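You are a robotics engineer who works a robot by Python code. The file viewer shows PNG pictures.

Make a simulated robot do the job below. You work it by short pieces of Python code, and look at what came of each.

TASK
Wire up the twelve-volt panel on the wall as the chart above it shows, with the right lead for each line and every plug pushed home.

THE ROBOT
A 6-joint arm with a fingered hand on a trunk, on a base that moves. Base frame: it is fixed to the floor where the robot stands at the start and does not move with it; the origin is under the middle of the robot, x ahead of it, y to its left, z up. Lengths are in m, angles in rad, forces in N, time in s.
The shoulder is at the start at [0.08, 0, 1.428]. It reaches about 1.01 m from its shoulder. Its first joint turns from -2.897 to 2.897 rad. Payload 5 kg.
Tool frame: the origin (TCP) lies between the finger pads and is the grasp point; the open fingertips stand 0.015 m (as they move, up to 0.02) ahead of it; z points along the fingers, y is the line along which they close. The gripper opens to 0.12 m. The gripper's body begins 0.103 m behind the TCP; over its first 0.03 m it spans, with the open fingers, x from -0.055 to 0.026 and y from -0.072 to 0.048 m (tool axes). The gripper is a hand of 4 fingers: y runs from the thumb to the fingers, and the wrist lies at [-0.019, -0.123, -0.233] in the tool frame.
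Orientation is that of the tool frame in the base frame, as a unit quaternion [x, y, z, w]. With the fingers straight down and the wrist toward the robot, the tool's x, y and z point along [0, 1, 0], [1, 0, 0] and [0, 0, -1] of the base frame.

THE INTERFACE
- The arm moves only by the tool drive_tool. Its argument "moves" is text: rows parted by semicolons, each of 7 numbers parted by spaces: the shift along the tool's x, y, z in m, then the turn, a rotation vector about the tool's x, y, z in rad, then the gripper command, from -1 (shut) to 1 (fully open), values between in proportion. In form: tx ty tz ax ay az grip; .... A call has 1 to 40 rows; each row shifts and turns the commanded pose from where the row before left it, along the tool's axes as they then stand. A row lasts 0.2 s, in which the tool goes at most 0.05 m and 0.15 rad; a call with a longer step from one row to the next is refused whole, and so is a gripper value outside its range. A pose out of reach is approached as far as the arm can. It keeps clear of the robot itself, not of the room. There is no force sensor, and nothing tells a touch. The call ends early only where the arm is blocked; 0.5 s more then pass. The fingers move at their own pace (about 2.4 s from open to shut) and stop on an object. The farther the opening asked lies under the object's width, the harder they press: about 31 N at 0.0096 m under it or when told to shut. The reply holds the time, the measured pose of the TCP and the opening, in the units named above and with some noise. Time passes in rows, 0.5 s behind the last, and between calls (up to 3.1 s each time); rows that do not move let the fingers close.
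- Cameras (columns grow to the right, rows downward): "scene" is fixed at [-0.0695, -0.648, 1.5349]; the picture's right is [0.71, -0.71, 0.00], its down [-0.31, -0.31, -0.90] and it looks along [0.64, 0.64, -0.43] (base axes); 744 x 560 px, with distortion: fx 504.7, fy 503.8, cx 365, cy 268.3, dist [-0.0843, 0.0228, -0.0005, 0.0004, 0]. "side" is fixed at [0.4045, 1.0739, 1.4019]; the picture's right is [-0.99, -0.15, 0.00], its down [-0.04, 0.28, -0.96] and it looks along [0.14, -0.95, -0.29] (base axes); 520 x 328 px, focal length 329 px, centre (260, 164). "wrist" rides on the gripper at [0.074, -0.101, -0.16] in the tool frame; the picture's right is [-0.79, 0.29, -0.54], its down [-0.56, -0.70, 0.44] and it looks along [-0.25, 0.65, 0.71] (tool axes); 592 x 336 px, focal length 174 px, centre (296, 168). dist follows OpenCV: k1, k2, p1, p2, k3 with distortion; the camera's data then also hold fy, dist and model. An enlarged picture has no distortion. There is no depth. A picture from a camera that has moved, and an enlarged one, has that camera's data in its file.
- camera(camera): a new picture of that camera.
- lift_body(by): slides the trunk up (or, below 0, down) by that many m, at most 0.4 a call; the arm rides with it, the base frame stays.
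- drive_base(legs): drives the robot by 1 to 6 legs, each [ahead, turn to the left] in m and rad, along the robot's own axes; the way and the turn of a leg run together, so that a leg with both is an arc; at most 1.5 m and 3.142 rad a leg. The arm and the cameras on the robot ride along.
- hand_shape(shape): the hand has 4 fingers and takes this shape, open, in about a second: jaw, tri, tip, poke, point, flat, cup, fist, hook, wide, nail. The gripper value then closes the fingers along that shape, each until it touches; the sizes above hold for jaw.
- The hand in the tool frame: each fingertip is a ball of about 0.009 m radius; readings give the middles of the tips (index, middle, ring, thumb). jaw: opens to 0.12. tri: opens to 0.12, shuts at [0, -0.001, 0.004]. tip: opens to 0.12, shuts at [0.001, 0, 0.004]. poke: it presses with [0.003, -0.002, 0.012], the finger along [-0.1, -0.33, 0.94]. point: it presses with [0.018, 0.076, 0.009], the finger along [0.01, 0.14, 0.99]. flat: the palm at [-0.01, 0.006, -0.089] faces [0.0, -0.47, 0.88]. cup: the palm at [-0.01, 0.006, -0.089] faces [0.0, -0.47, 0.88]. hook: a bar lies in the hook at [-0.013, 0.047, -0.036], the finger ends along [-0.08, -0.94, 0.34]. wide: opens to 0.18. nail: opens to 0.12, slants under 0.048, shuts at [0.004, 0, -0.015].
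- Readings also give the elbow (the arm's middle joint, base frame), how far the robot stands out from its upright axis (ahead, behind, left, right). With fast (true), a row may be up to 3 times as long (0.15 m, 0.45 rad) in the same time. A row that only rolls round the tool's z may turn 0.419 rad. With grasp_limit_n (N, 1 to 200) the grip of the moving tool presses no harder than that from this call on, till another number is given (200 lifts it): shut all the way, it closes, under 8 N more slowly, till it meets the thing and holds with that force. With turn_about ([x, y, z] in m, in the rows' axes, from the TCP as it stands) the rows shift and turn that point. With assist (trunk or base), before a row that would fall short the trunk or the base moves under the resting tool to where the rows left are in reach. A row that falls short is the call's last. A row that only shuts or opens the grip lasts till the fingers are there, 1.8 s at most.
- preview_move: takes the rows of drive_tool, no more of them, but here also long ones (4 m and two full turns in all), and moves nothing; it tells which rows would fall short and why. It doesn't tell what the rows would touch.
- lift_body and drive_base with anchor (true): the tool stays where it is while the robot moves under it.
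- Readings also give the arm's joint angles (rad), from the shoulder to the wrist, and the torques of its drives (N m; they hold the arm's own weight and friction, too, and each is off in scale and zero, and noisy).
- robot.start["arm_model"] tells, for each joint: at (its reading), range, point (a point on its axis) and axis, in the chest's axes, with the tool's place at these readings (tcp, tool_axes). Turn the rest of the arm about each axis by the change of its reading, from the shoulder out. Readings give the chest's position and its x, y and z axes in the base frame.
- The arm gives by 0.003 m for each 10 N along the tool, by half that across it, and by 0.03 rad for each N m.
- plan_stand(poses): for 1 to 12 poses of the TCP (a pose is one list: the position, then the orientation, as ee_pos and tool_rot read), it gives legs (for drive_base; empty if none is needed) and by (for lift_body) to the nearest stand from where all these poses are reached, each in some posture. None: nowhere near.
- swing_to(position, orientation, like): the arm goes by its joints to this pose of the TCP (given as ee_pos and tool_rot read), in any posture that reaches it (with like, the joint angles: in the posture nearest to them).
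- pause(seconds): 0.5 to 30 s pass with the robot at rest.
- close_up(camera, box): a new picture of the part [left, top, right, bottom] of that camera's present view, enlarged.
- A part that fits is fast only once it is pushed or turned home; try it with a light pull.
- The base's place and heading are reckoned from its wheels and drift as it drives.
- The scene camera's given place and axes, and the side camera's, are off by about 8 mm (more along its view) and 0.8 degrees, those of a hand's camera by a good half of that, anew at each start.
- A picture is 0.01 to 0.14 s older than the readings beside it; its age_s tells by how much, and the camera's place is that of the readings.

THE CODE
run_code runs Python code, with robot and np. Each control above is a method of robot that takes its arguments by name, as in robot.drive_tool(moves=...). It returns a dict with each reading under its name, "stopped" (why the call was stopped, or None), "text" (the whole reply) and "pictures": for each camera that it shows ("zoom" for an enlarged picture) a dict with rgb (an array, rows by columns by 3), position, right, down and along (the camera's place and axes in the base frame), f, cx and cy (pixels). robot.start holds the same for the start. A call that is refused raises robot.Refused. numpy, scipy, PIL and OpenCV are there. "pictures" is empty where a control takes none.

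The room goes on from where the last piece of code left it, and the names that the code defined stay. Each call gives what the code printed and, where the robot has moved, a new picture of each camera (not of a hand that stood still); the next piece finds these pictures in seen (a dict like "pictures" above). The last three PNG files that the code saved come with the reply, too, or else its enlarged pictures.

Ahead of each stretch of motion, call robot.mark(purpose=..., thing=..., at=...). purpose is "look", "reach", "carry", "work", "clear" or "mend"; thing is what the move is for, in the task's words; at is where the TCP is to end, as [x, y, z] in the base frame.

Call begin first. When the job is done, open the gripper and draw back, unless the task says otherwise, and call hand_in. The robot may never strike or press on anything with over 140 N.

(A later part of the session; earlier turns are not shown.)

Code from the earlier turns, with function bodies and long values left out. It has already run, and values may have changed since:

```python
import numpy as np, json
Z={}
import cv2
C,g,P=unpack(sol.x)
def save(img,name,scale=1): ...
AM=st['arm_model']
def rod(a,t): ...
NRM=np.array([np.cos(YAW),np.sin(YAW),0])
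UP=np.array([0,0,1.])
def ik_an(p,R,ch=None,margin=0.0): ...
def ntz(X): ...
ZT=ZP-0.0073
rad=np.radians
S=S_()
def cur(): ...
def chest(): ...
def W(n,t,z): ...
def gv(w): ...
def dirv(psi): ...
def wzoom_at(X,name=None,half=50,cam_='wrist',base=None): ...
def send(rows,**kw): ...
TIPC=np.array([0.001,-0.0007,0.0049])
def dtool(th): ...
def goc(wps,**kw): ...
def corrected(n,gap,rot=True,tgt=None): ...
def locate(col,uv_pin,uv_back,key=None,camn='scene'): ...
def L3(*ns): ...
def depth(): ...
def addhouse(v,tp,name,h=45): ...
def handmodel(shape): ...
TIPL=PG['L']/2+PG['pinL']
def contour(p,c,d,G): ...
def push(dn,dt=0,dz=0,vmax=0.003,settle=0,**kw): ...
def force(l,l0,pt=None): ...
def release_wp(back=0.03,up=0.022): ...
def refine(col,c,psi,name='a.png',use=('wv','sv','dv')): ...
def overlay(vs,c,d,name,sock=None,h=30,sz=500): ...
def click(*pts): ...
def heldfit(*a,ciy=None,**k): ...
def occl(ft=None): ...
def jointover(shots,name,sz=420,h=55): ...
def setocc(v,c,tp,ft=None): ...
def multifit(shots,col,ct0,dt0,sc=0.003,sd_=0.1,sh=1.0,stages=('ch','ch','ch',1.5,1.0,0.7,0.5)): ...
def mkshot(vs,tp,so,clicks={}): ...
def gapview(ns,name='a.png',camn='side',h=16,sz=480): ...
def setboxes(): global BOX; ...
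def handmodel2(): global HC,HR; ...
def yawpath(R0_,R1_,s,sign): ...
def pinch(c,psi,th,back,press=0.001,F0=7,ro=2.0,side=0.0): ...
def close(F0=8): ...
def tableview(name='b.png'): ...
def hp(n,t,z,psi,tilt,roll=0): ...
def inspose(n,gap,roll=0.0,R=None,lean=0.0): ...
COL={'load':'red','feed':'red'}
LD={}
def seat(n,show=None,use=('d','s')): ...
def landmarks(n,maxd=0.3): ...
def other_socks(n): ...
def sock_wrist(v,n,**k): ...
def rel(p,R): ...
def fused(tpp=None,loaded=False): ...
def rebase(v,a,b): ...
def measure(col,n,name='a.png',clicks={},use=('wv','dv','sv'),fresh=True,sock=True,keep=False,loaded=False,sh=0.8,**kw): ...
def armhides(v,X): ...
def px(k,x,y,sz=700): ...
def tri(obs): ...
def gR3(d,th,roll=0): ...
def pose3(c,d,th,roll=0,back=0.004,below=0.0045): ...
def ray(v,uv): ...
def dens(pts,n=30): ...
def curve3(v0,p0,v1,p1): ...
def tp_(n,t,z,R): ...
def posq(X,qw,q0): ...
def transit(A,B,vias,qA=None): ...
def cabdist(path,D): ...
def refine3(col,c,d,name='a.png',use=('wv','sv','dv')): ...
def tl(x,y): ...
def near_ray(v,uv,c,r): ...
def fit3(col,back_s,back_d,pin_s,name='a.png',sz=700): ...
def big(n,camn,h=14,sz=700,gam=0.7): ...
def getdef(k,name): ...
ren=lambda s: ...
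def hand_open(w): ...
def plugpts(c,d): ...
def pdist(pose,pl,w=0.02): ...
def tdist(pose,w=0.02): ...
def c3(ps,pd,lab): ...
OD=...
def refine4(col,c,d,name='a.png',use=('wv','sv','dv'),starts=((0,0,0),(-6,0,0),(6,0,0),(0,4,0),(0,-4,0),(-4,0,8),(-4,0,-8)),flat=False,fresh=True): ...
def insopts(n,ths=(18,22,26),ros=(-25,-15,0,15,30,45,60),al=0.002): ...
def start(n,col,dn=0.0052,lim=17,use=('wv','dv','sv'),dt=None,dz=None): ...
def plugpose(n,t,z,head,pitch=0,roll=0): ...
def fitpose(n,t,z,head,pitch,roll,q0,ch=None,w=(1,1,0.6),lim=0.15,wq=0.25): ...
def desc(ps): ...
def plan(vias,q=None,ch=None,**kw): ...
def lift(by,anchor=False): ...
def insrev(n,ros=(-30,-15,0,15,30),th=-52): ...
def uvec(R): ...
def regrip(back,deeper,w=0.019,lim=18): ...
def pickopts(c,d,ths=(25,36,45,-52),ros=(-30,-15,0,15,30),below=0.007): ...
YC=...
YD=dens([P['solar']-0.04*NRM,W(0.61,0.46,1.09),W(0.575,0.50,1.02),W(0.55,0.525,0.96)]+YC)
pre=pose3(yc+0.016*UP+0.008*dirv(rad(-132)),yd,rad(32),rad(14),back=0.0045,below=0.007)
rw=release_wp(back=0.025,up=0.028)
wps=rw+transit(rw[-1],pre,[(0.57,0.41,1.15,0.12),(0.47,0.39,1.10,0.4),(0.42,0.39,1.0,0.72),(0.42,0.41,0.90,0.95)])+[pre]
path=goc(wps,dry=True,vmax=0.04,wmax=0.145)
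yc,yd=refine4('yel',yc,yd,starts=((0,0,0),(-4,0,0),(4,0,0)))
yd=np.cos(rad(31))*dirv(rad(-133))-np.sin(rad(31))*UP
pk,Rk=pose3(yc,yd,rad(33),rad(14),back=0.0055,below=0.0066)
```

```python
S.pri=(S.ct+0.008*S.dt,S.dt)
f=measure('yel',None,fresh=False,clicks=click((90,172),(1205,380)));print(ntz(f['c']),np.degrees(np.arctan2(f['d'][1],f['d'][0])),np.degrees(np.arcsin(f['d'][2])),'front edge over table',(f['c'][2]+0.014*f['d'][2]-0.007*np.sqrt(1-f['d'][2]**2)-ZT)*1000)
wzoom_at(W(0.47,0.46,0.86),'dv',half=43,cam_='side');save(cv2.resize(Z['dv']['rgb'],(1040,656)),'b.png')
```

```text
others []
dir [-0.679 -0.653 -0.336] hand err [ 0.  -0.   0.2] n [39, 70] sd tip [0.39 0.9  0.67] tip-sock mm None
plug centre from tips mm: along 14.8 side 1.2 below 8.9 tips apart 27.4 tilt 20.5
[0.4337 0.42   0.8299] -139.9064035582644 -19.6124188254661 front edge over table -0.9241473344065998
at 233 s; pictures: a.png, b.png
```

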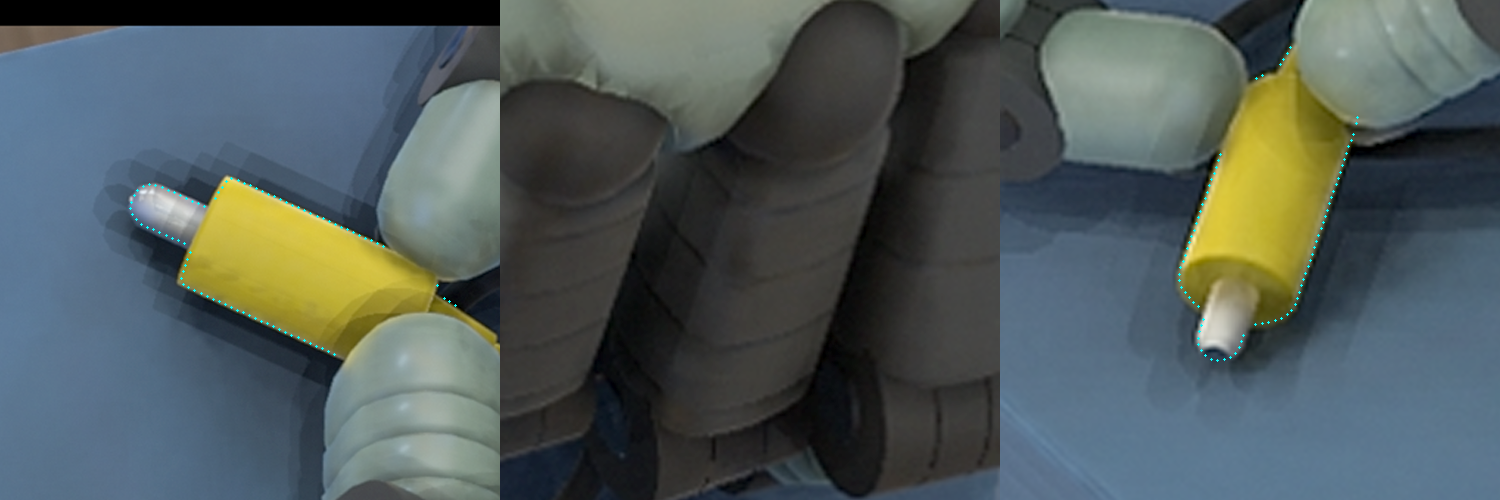

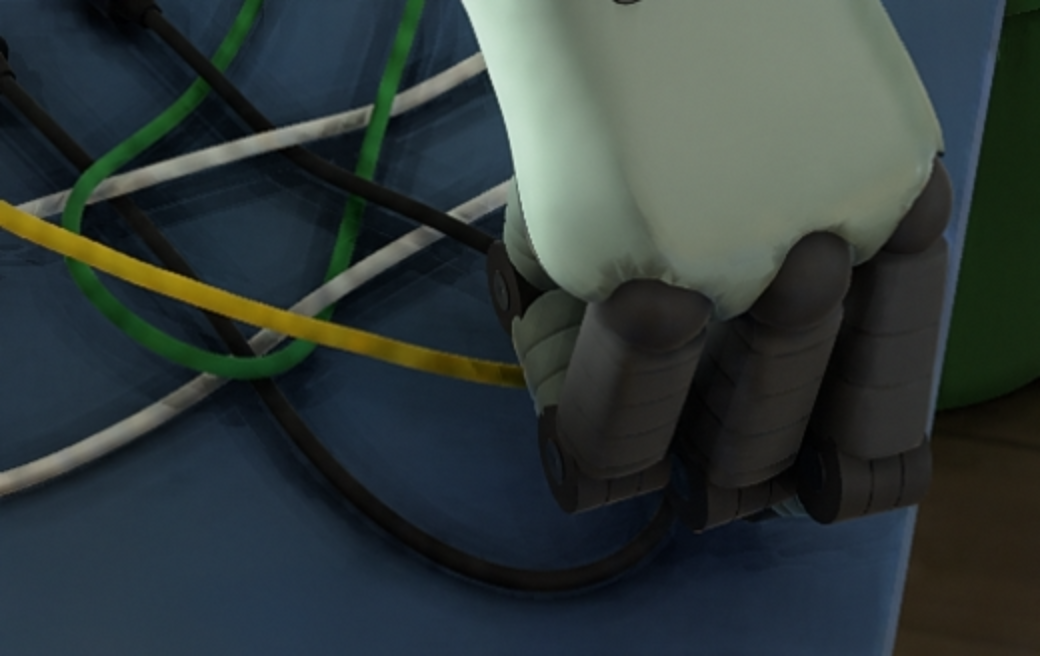

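```python
yc=f['c']+0.002*UP;yd=np.cos(rad(29))*dirv(rad(-138))-np.sin(rad(29))*UP
pk,Rk=pose3(yc,yd,rad(31),rad(14),back=0.003,below=0.0075)
robot.mark(purpose='mend',thing='yellow lead, grip the second plug farther forward',at=[float(x) for x in pk])
send([f'0 0 0 0 0 0 {gv(0.021):.4f}'])
goc([(pk+W(-0.0005,-0.0018,0.002),Rk)],vmax=0.008,ramp=1,settle=0)
S.th=rad(31);p,R=cur();S.ct=R.T@(yc-p);S.dt=R.T@yd
yc,yd=refine4('yel',yc,yd,starts=((0,0,0),(-4,0,0),(4,0,0),(-7,0,4)),use=('wv','sv'))
S.ct=R.T@(yc-p);S.dt=R.T@yd;depth();print('front edge over table',(yc[2]+0.014*yd[2]-0.007*np.sqrt(1-yd[2]**2)-ZT)*1000)
```

```text
rows 2 max joint step 0.06 limit margin 0.37 clearance 0.012 (row,sphere,box (0, 27, 6)) q_end [-0.66  0.47  0.    1.18  0.43 -1.64 -1.48]
t=235.1 ntz [0.4358 0.4204 0.8246] open 0.022 err mm [-0.1  1.8 -1.8] rot [ 7.  1. -2.] tips [0.0043, 0.0203, -0.0151] [0.0025, -0.0214, -0.0168]
at [0.4336 0.4159 0.8311] moved [-0.1 -4.2 -0.7] heading -146.4 pitch -20.1 n [64, 81] wrist offs [0.1 0.3]
plug centre from tips mm: along 4.4 side -2.9 below 9.0 tips apart 41.8 tilt 20.5
front edge over table 0.25555752215689065
at 235 s; pictures: scene, wrist, side, a.png
```

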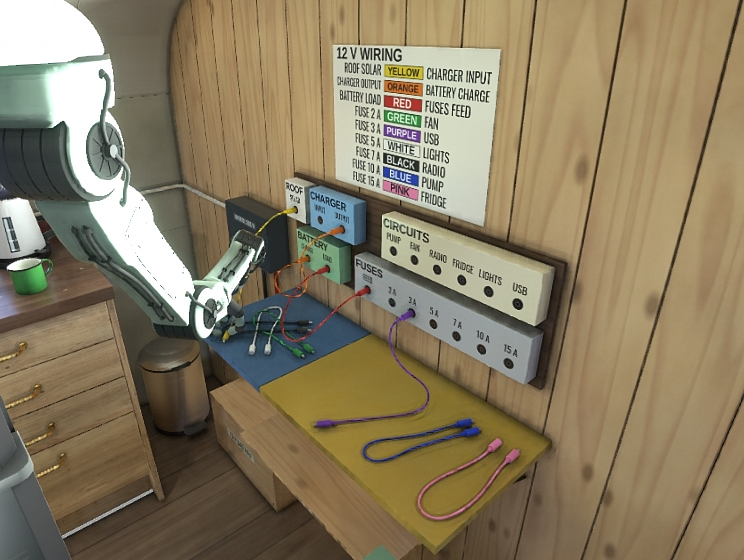

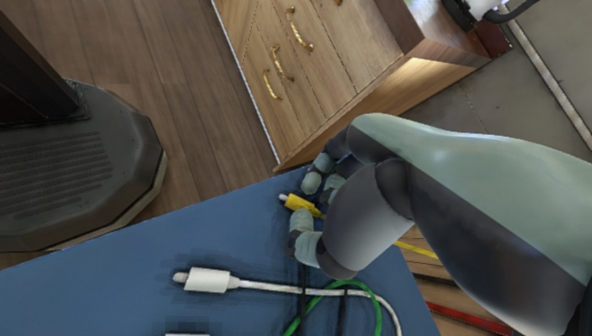

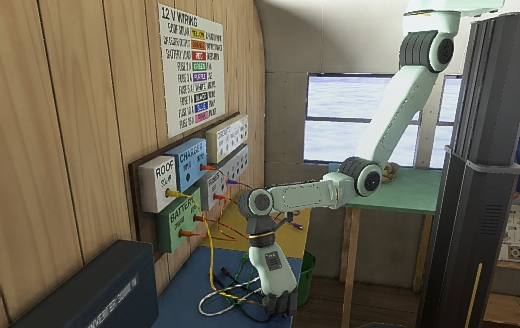

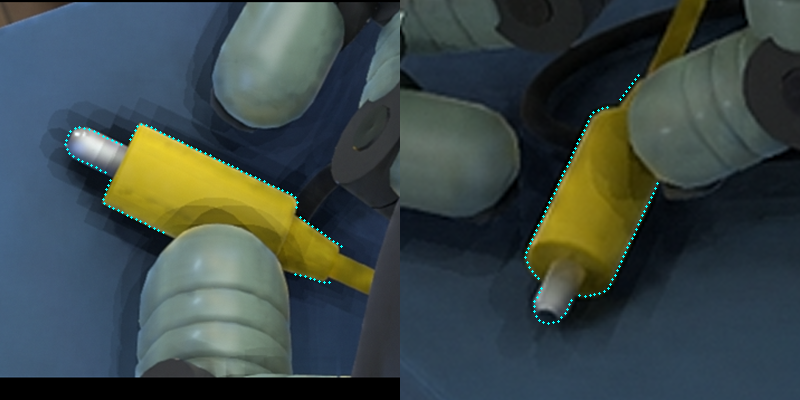

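```python
sv=(S.th,S.dt,S.ct)
co=(P['cout']-0.0143*NRM-0.0005*UP,LD['cout'])
for th in (16,19,22,25):
    S.th=rad(th);S.dt=dtool(S.th);S.ct=TIPC+np.array([0,0,0.0095])+(0.004-0.0095*np.sin(S.th))*S.dt
    for ln in (0,3):
        s=''
        for ro in (40,45,50,53,56,60):
            out=[]
            for gap in (0.01,-0.0097):
                T=inspose('cin',gap,roll=rad(ro),lean=rad(ln));sol=[q for q in ik_an(*T,chest(),-0.2) if q[5]<0]
                out.append(sol[0][5] if sol else np.nan)
            s+=f' | {ro}: q6 {out[0]:.2f} {out[1]:.2f} d {pdist(T,co,0.008)[0]:.0f}'
        print(th,ln,s)
S.th,S.dt,S.ct=sv;print([j['range'] for j in AM['joints']] if 'joints' in AM else AM.keys())
```

```text
16 0  | 40: q6 -2.11 -2.07 d 9 | 45: q6 -2.08 -2.04 d 5 | 50: q6 -2.04 -2.01 d 3 | 53: q6 -2.02 -1.98 d 2 | 56: q6 -1.99 -1.96 d 1 | 60: q6 -1.95 -1.92 d -5
16 3  | 40: q6 -2.07 -2.04 d 8 | 45: q6 -2.04 -2.01 d 5 | 50: q6 -2.01 -1.97 d 3 | 53: q6 -1.98 -1.95 d 3 | 56: q6 -1.95 -1.92 d -0 | 60: q6 -1.91 -1.88 d -6
19 0  | 40: q6 -2.08 -2.05 d 10 | 45: q6 -2.06 -2.02 d 6 | 50: q6 -2.02 -1.99 d 4 | 53: q6 -2.00 -1.96 d 4 | 56: q6 -1.97 -1.94 d 1 | 60: q6 -1.93 -1.90 d -5
19 3  | 40: q6 -2.05 -2.01 d 9 | 45: q6 -2.02 -1.98 d 6 | 50: q6 -1.98 -1.95 d 5 | 53: q6 -1.96 -1.92 d 4 | 56: q6 -1.93 -1.90 d -0 | 60: q6 -1.89 -1.86 d -7
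22 0  | 40: q6 -2.06 -2.02 d 11 | 45: q6 -2.03 -2.00 d 7 | 50: q6 -2.00 -1.96 d 5 | 53: q6 -1.97 -1.94 d 5 | 56: q6 -1.94 -1.91 d 1 | 60: q6 -1.90 -1.88 d -5
22 3  | 40: q6 -2.02 -1.98 d 10 | 45: q6 -1.99 -1.96 d 7 | 50: q6 -1.95 -1.92 d 6 | 53: q6 -1.93 -1.90 d 4 | 56: q6 -1.90 -1.87 d -0 | 60: q6 -1.86 -1.83 d -6
25 0  | 40: q6 -2.03 -2.00 d 12 | 45: q6 -2.00 -1.97 d 9 | 50: q6 -1.97 -1.94 d 7 | 53: q6 -1.95 -1.91 d 6 | 56: q6 -1.92 -1.89 d 2 | 60: q6 -1.88 -1.85 d -4
25 3  | 40: q6 -1.99 -1.96 d 11 | 45: q6 -1.96 -1.93 d 8 | 50: q6 -1.93 -1.89 d 7 | 53: q6 -1.90 -1.87 d 5 | 56: q6 -1.88 -1.85 d 1 | 60: q6 -1.84 -1.81 d -4
dict_keys(['at', 'range', 'point', 'axis', 'slides', 'tcp', 'tool_axes'])
at 235 s; pictures: none, as the robot has not moved
```

```python
pk,Rk=pose3(yc,yd,rad(27),rad(14),back=0.004,below=0.0058)
p,R=cur();e=p-S.cmd[0]
goc([(pk-e*0.8,Rk)],vmax=0.008,wmax=0.08,ramp=1,settle=0)
S.th=rad(25);S.dt=dtool(S.th);S.ct=TIPC+np.array([0,0,0.009])
S.L0=S.log[-1];close(11)
f=measure('yel',None,use=('wv','sv'))
```

```text
rows 2 max joint step 0.07 limit margin 0.37 clearance 0.009 (row,sphere,box (1, 27, 6)) q_end [-0.65  0.51  0.    1.1   0.43 -1.64 -1.35]
t=235.9 ntz [0.4377 0.4164 0.824 ] open 0.022 err mm [-0.   1.5  0.2] rot [ 3. -2. -4.] tips [0.0043, 0.0203, -0.0151] [0.0025, -0.0214, -0.0168]
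t=237.4 ntz [0.4378 0.4164 0.8239] open 0.0068 tips [0.0058, 0.0115, -0.015] [0.0027, -0.0162, -0.0167]
force [-0.3  0.4  0.1] tips over plug axis mm [9.9, 17.5]
others []
dir [-0.766 -0.563 -0.31 ] hand err [-0.1 -0.1 -0. ] n [71, 63] sd tip [0.36 0.86 0.69] tip-sock mm None
plug centre from tips mm: along 4.3 side -0.4 below 9.8 tips apart 27.9 tilt 24.6
at 238 s; pictures: scene, wrist, side, a.png
```

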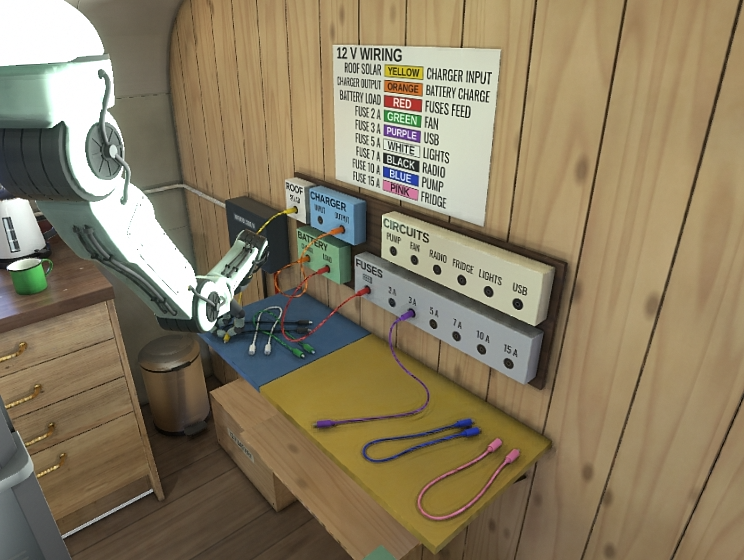

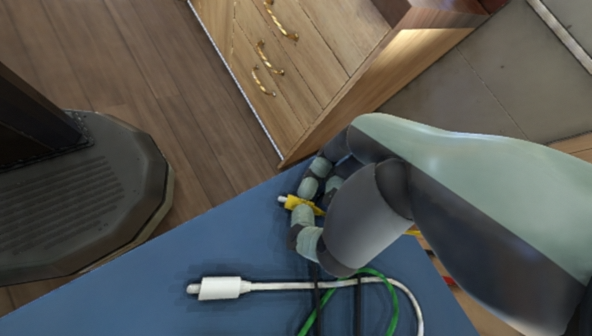

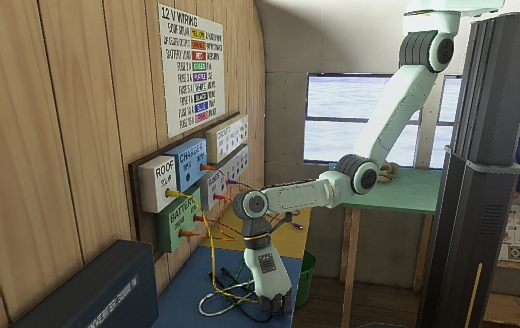

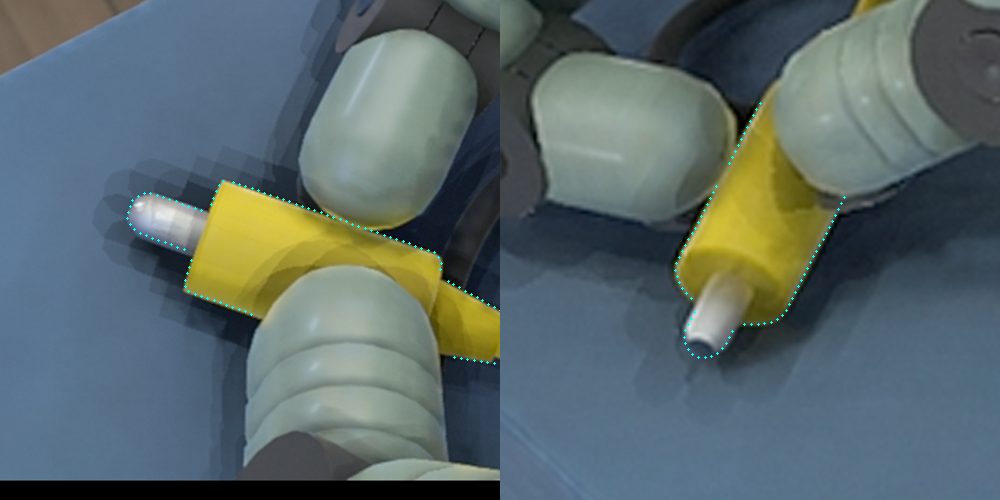

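```python
S.th=rad(24)
tgt=inspose('cin',0.02,roll=rad(55))
vias=[(0.43,0.42,0.875,0.04),(0.42,0.43,0.96,0.22),(0.43,0.43,1.06,0.5),(0.48,0.39,1.14,0.78),(0.57,0.345,1.14,0.95)]
wps=transit(S.cmd,tgt,vias)+[tgt]
path=goc(wps,dry=True,vmax=0.03,wmax=0.14)
for ps in path[::3]: print(desc(ps),np.linalg.norm(ps[0]+ps[1]@(S.ct-0.025*S.dt)-(P['solar']-0.04*NRM)).round(3))
print(cabdist(path,OD))
```

```text
rows 31 max joint step 0.16 limit margin 0.06 clearance 0.019 (row,sphere,box (0, 27, 6)) q_end [-0.41  0.55  0.    1.82  0.07 -1.94  2.4 ]
[0.434 0.413 0.84 ] head -149 pitch -19 roll 14 0.333
[0.425 0.42  0.902] head -170 pitch -22 roll 12 0.29
[0.418 0.427 0.957] head 166 pitch -18 roll 10 0.26
[0.42  0.43  1.001] head 143 pitch -10 roll 9 0.241
[0.423 0.432 1.04 ] head 121 pitch -2 roll 11 0.231
[0.431 0.429 1.079] head 99 pitch 7 roll 16 0.224
[0.451 0.416 1.118] head 76 pitch 15 roll 25 0.213
[0.479 0.399 1.136] head 52 pitch 18 roll 36 0.199
[0.528 0.374 1.137] head 28 pitch 15 roll 47 0.169
[0.595 0.348 1.134] head 6 pitch 7 roll 55 0.132
[0.649 0.333 1.114] head -4 pitch -0 roll 55 0.116
[0.068, 0.083, 0.097, 0.106, 0.115, 0.117, 0.117, 0.117, 0.116, 0.116, 0.117, 0.12, 0.123, 0.128, 0.128, 0.124, 0.12, 0.118, 0.116, 0.115, 0.114, 0.112, 0.105, 0.091, 0.076, 0.062, 0.049, 0.035, 0.02, 0.01, 0.007]
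at 238 s; pictures: none, as the robot has not moved
```

```python
robot.mark(purpose='carry',thing='yellow lead, second plug to the charger input',at=[float(x) for x in tgt[0]])
goc(wps,vmax=0.03,wmax=0.14,grasp_limit_n=13)
f=measure('yel','cin')
```

```text
rows 31 max joint step 0.16 limit margin 0.06 clearance 0.019 (row,sphere,box (0, 27, 6)) q_end [-0.41  0.55  0.    1.82  0.07 -1.94  2.4 ]
t=244.2 ntz [0.649  0.3363 1.107 ] open 0.0047 err mm [ 1.3 -0.1 -1.5] rot [ 1.  2. -6.] tips [0.0047, 0.0108, -0.0139] [0.0018, -0.0162, -0.0155]
landmark feed [0.9 0.4] [89]
landmark cout [ 0.3 -0.3] [57]
landmark solar [ 0.3 -0.3] [93]
socket in wrist view (array([1.4, 8.6]), 0.54) others ['feed_p', 'cout_p', 'solar_p']
dir [ 1.    -0.007  0.027] hand err [ 0.7 -1.5 -0.1] n [78, 99] sd tip [0.1  0.16 0.1 ] tip-sock mm [-18.4  -1.3  -0.7]
plug centre from tips mm: along 4.3 side -0.2 below 9.3 tips apart 27.2 tilt 23.6
at 244 s; pictures: scene, wrist, side, a.png
```

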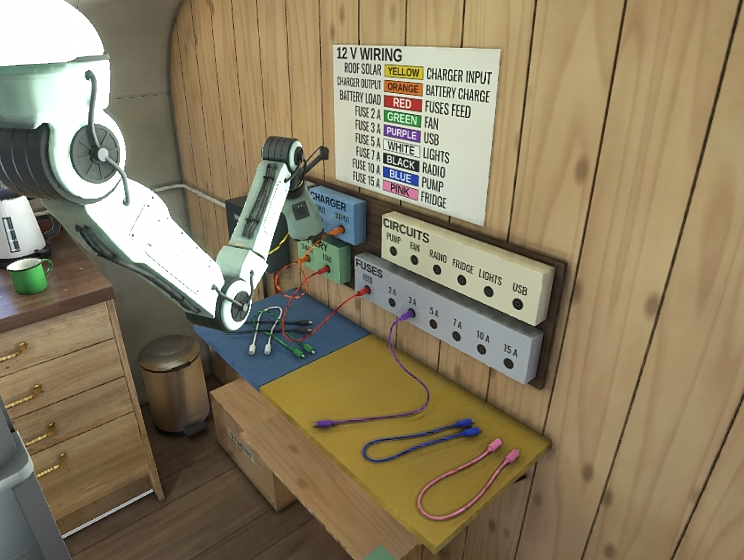

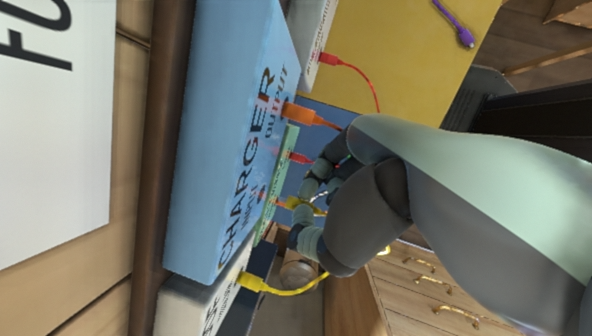

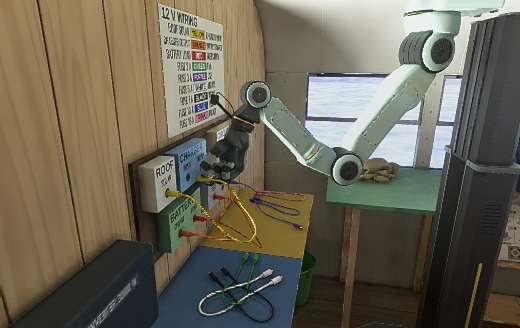

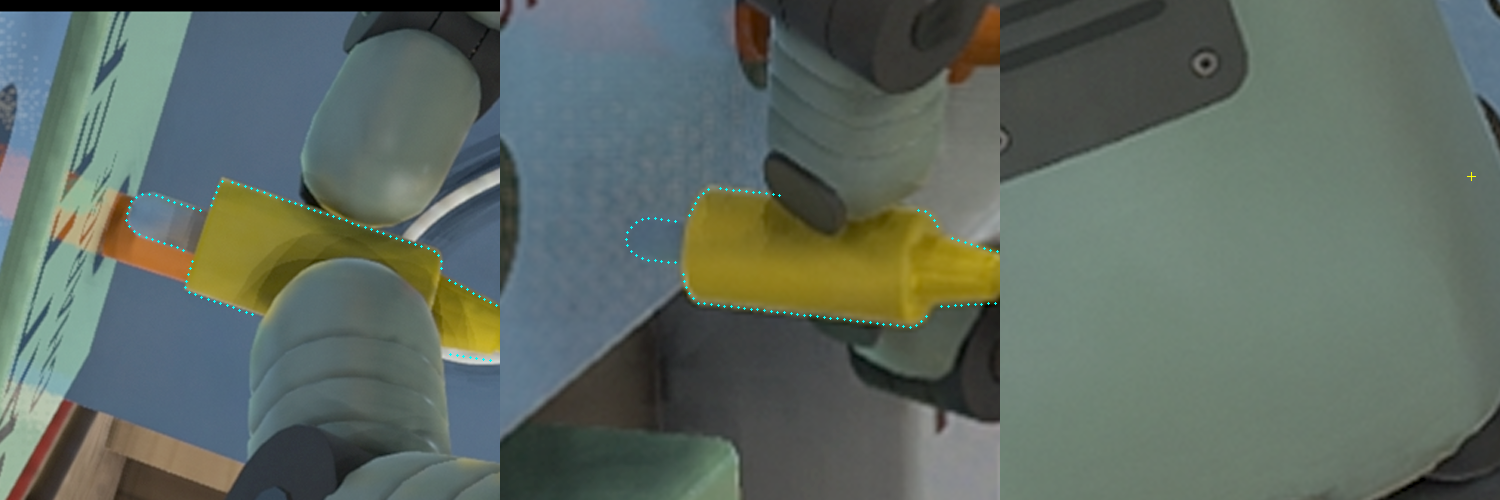

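```python
def rollabout(ps,a,X):
    Q=rod(NRM,a);return X+Q@(ps[0]-X),Q@ps[1]
tg=rollabout(corrected('cin',0.002),rad(-3),P['cin'])
print(desc(tg),pdist((tg[0]+0.0117*NRM,tg[1]),co,0.008),pdist((tg[0]+0.0117*NRM,tg[1]),co,0.022))
robot.mark(purpose='work',thing='yellow lead, second plug into the charger input',at=[float(x) for x in tg[0]+0.012*NRM])
goc([tg],vmax=0.008,wmax=0.05,ramp=2)
f=measure('yel','cin',use=('wv','dv'))
```

```text
[0.665 0.335 1.115] head -4 pitch 0 roll 52 (5.6, 24) (5.6, 24)
rows 4 max joint step 0.03 limit margin 0.04 clearance 0.010 (row,sphere,box (3, 24, 11)) q_end [-0.41  0.61  0.    1.74  0.04 -1.96  2.37]
t=245.6 ntz [0.6648 0.3373 1.1094] open 0.0047 err mm [ 0.8  0.1 -0.3] rot [ 4. -4. -3.] tips [0.0047, 0.0108, -0.0139] [0.0018, -0.0162, -0.0155]
landmark feed [-1.  1.] [89]
landmark solar [-0.9 -0.2] [71]
socket in wrist view (array([-1.7,  9.5]), 0.36) others ['feed_p', 'solar_p']
dir [1.    0.003 0.002] hand err [ 0.3 -1.6 -0.4] n [87, 97] sd tip [0.1  0.15 0.11] tip-sock mm [-2.6  0.4 -0.1]
plug centre from tips mm: along 4.2 side -0.1 below 9.4 tips apart 27.2 tilt 23.6
at 246 s; pictures: scene, wrist, side, a.png
```

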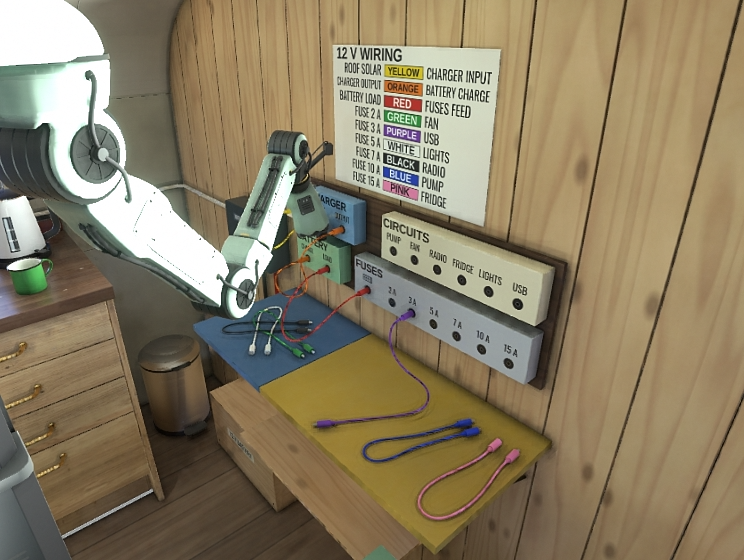

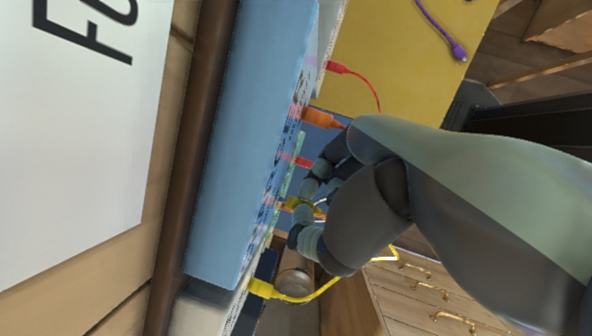

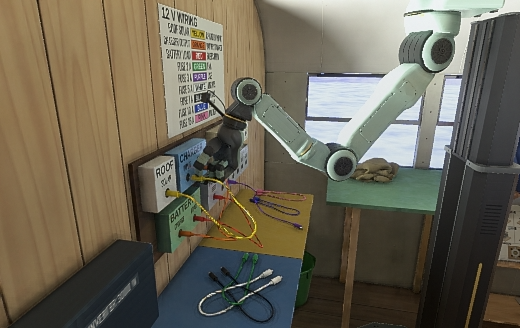

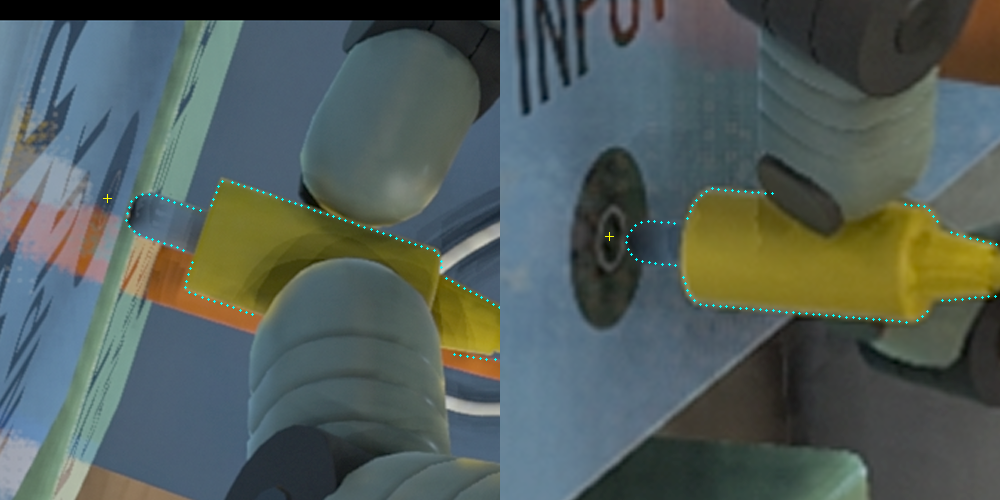

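```python
def home(n,col,dn=0.0185,lim=19,raise_=0.0005,use=('wv','dv')):
    e=ntz(S.f['c']+TIPL*S.f['d']-P[n]);S.L0=S.log[-1];p,R=S.cmd
    goc([(p+W(max(0.0002,-e[0]-0.001),-e[1],-e[2]),R),(p+W(-e[0]+0.004,-e[1],-e[2]),R),(p+W(-e[0]+dn,-e[1],-e[2]+raise_),R)],vmax=0.003,ramp=1,settle=0,force=True,grasp_limit_n=lim)
    print('force',force(S.log[-1],S.L0)[0]);COL[n]=col;gapview([n],name='b.png')
    S.ct=S.ct-0.002*S.dt
    return measure(col,n,loaded=True,sock=False,use=use)
f=home('cin','yel')
```

```text
rows 8 max joint step 0.01 limit margin 0.05 clearance 0.003 (row,sphere,box (7, 24, 10)) q_end [-0.39  0.65  0.    1.66  0.05 -1.93  2.35]
t=247.6 ntz [0.6802 0.3382 1.109 ] open 0.0034 err mm [-4.9  1.3 -1.3] rot [ 3. -2. -7.] tips [0.0058, 0.011, -0.0128] [0.0002, -0.0135, -0.0163]
force [11.9  0.4  3.5]
others []
dir [1.    0.017 0.009] hand err [0.7 0.2 0.4] n [62, 67] sd tip [0.34 0.71 0.32] tip-sock mm [9.8 1.5 0.7]
plug centre from tips mm: along 1.4 side -1.0 below 7.9 tips apart 25.4 tilt 24.1
at 248 s; pictures: scene, wrist, side, b.png, a.png
```

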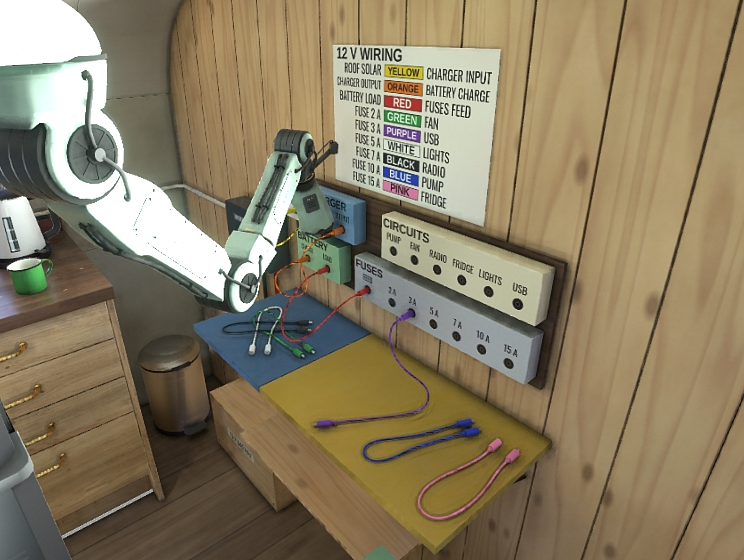

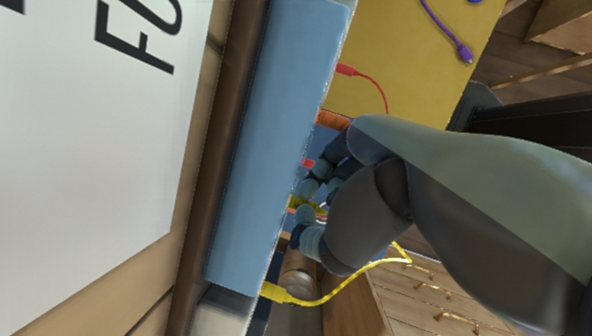

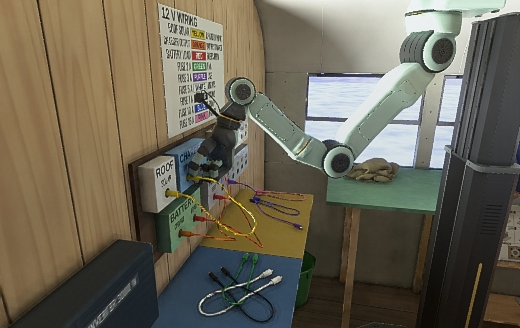

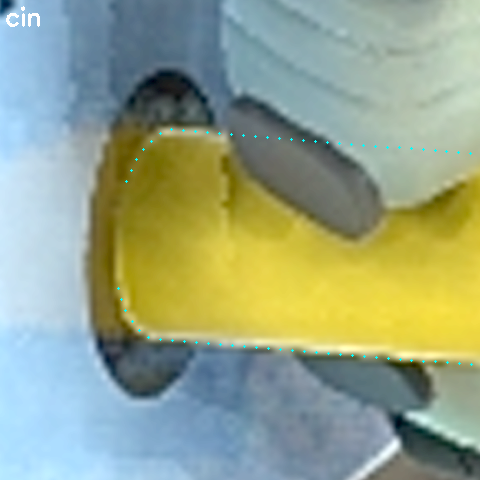

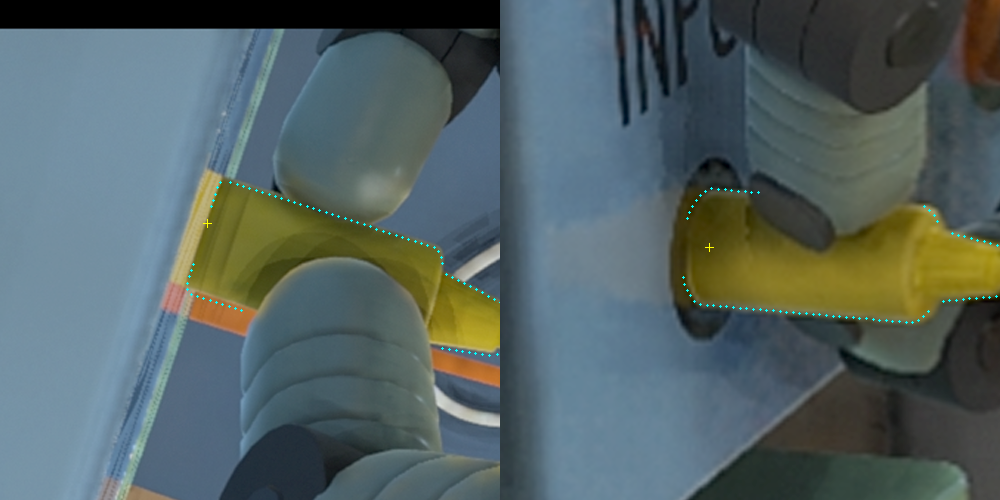

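```python
robot.mark(purpose='work',thing='yellow lead, light pull on the plug in the charger input',at=[float(x) for x in S.cmd[0]-0.011*NRM])
push(-0.0112,dz=-0.001,vmax=0.004)
print(force(S.log[-1],S.L0)[0]);gapview(['cin'],name='a.png')
c0=W(0.54,0.37,0.83)
wzoom_at(c0,'dv',half=52,cam_='side');wzoom_at(c0,'sv',half=62,cam_='scene')
def gam(im,g_=0.7): return (255*np.clip(im/np.percentile(im,99.5),0,1)**g_).astype(np.uint8)
save(gam(cv2.resize(Z['sv']['rgb'],None,fx=1.8,fy=1.8,interpolation=cv2.INTER_CUBIC)),'b.png');save(gam(cv2.resize(Z['dv']['rgb'],None,fx=2.6,fy=2.6,interpolation=cv2.INTER_CUBIC)),'c.png')
```

```text
rows 3 max joint step 0.01 limit margin 0.07 clearance 0.004 (row,sphere,box (0, 24, 10)) q_end [-0.4   0.63  0.    1.69  0.05 -1.94  2.36]
t=248.5 ntz [0.6801 0.337  1.1087] open 0.0031 err mm [ 6.2  0.2 -0.6] rot [ 5. -8. -5.] tips [0.0058, 0.011, -0.0128] [0.0023, -0.0149, -0.0159]
[-4.8 -2.   0.4]
at 249 s; pictures: scene, wrist, side, a.png, b.png, c.png
```

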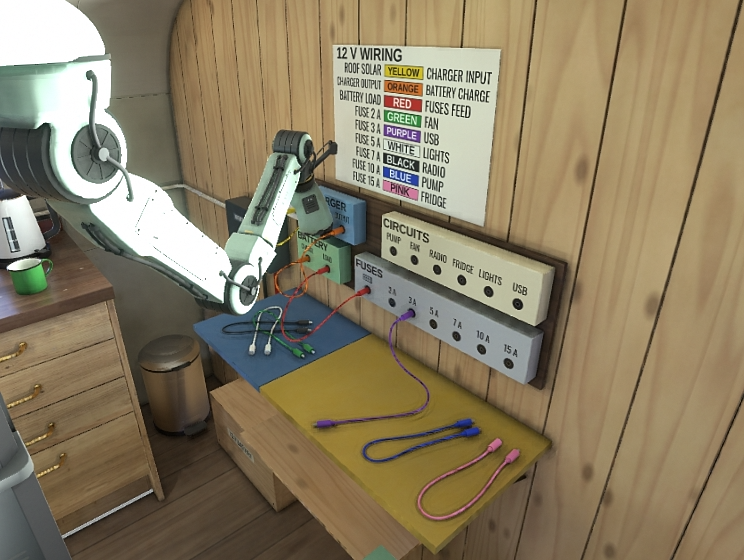

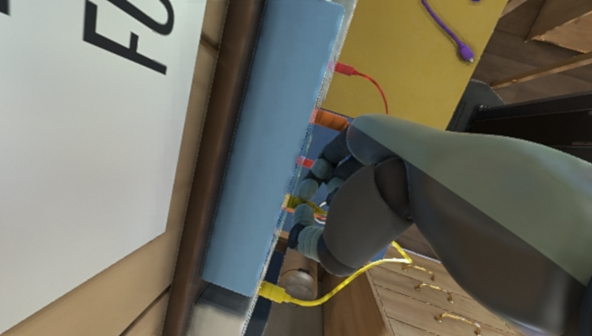

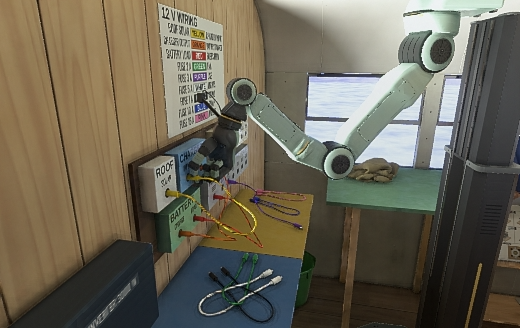

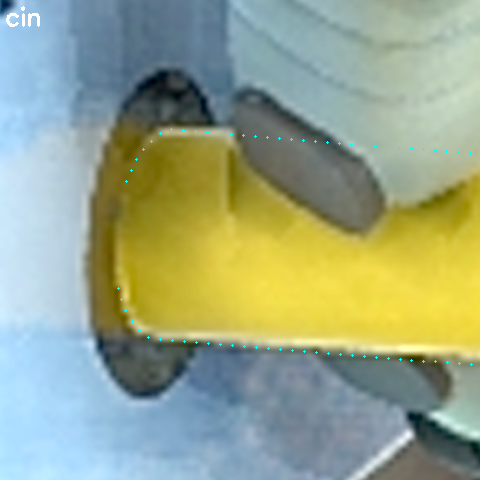

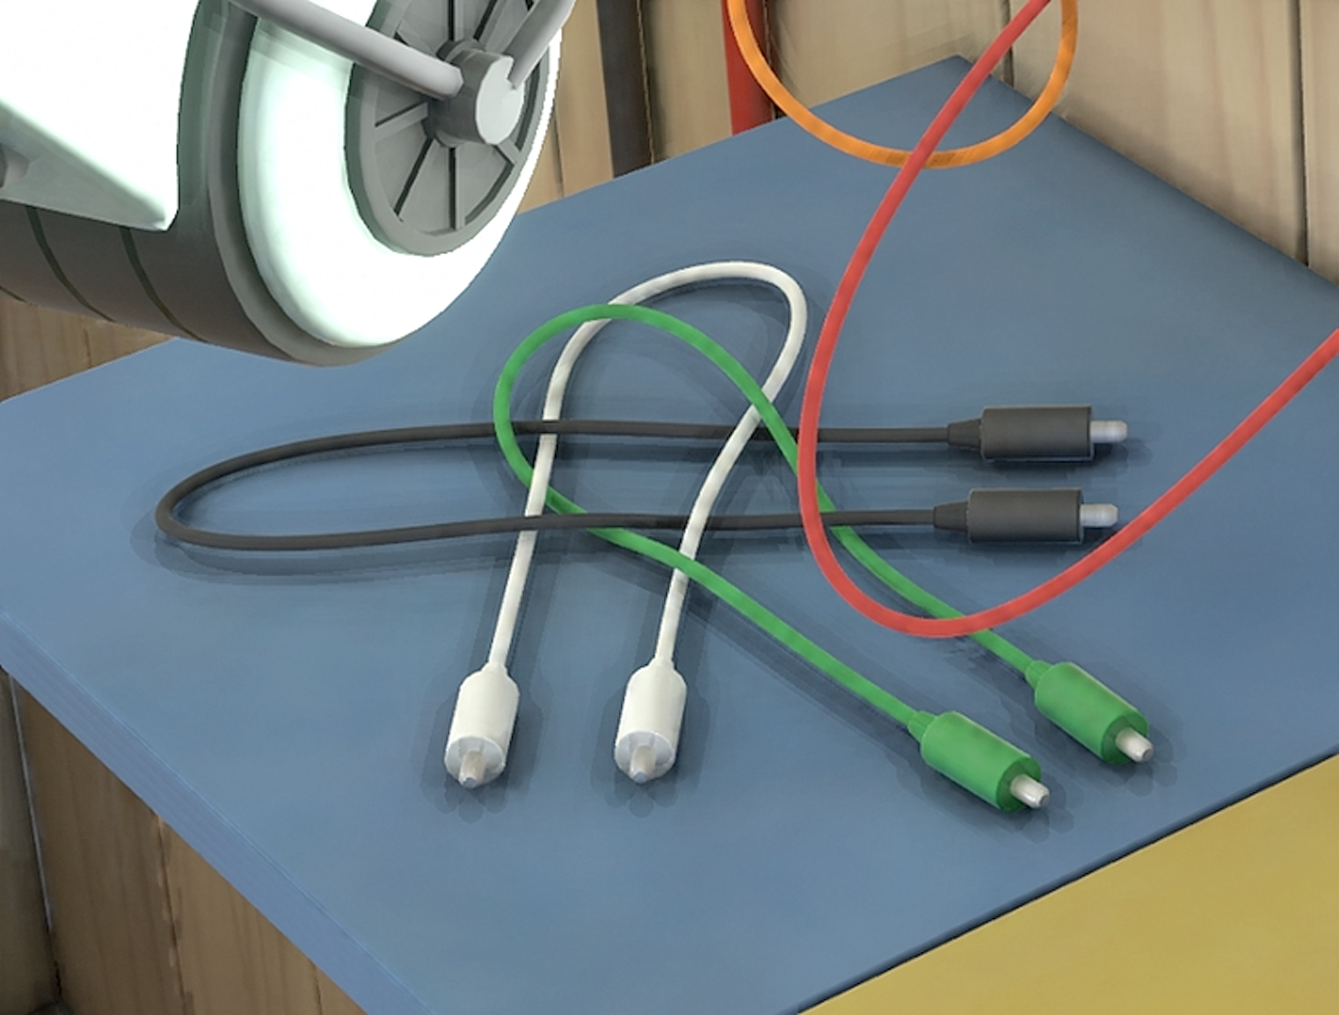

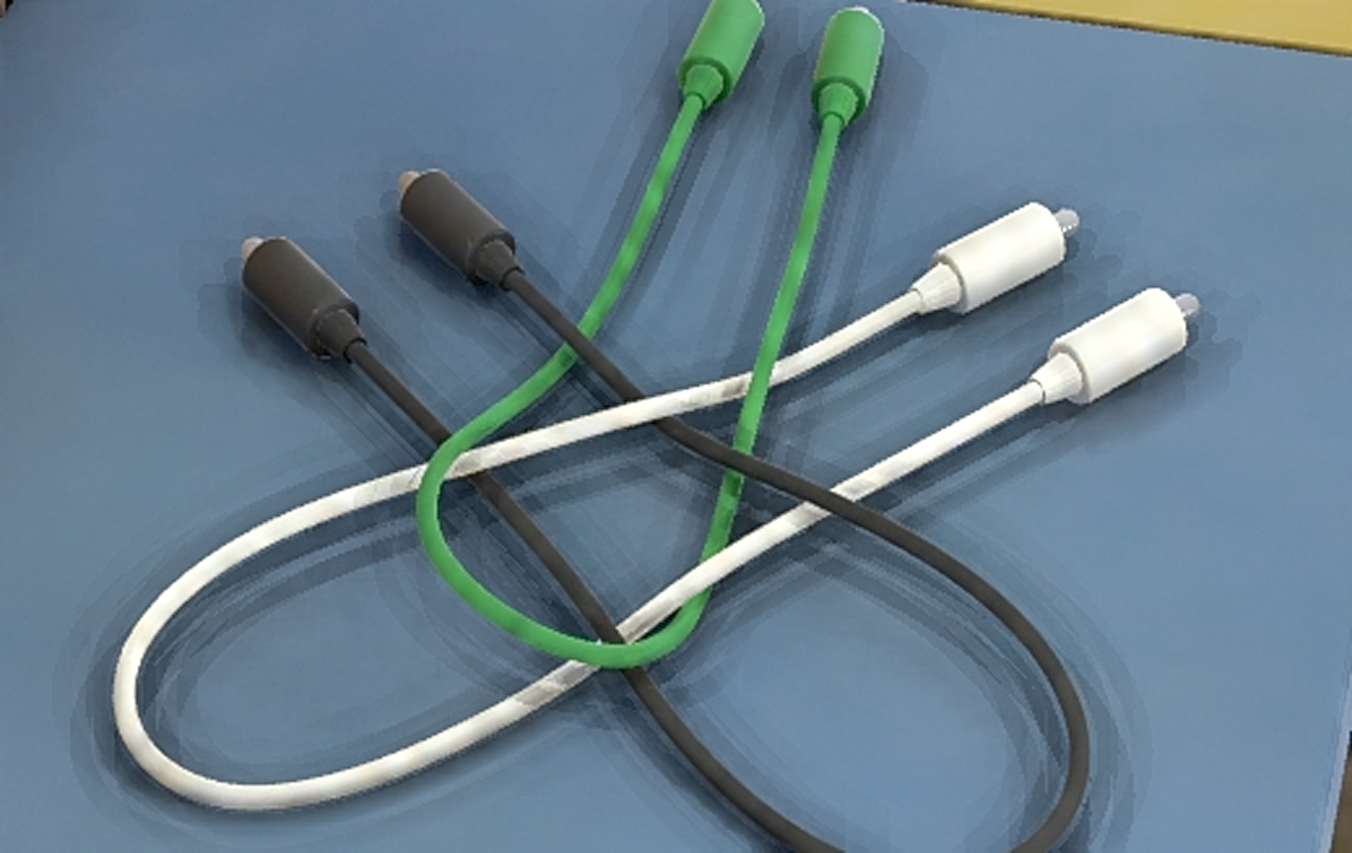

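```python
S.used.add('cin');setboxes()
gAc,gAp,_=locate('gre',(303,357),(293,350));gAd=dirv(gAp)
gBc,gBp,_=locate('gre',(314,353),(303,346));gBd=dirv(gBp)
wAc,wAp,_=locate('whi',(251,356),(253,345));wAd=dirv(wAp)
wBc,wBp,_=locate('whi',(267,355),(269,345));wBd=dirv(wBp)
c0=W(0.58,0.3,0.98)
wzoom_at(c0,'dv',half=55,cam_='side');wzoom_at(c0,'sv',half=85,cam_='scene')
save(np.hstack([cv2.resize(Z['sv']['rgb'],(700,700)),cv2.resize(Z['dv']['rgb'],(700,700))]),'b.png')
for ro in (-12,-8,-4,0,4,8,12):
    ps=pose3(gAc,gAd,rad(-52),rad(ro),back=0.005,below=0.0035);sol=[q for q in ik_an(*ps,chest(),0.03) if q[5]<0]
    print(ro,'gB',pdist(ps,(gBc,gBd)),'wB',pdist(ps,(wBc,wBd)),'wA',pdist(ps,(wAc,wAd)),'table',tdist(ps),sol[0].round(2) if sol else None)
```

```text
gre ntz [0.5358 0.2304 0.8265] heading -88.3 [97]
gre ntz [0.5668 0.2299 0.8265] heading -94.2 [94]
whi ntz [0.4552 0.32   0.8265] heading -130.8 [79]
whi ntz [0.4864 0.2957 0.8265] heading -131.4 [77]
-12 gB (-14.0, 27) wB (30.7, 19) wA (54.3, 19) table (-3.3, 35) [-0.75  0.36  0.    1.13 -0.92 -1.57  0.35]
-8 gB (-13.5, 27) wB (27.4, 19) wA (50.7, 19) table (-1.9, 35) [-0.77  0.34  0.    1.14 -0.96 -1.56  0.41]
-4 gB (-11.7, 27) wB (24.1, 19) wA (47.2, 19) table (-0.5, 35) [-0.79  0.32  0.    1.15 -1.01 -1.54  0.48]
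0 gB (-9.6, 27) wB (20.7, 19) wA (43.7, 19) table (0.8, 35) [-0.8   0.3   0.    1.15 -1.06 -1.52  0.54]
4 gB (-7.4, 27) wB (17.5, 19) wA (40.4, 19) table (1.3, 36) [-0.82  0.29  0.    1.15 -1.11 -1.51  0.62]
8 gB (-5.2, 27) wB (14.2, 19) wA (37.1, 19) table (-0.2, 37) [-0.83  0.27  0.    1.14 -1.16 -1.5   0.69]
12 gB (-2.9, 27) wB (11.0, 19) wA (33.9, 18) table (-3.3, 22) [-0.85  0.26  0.    1.12 -1.22 -1.49  0.77]
at 249 s; pictures: b.png
```

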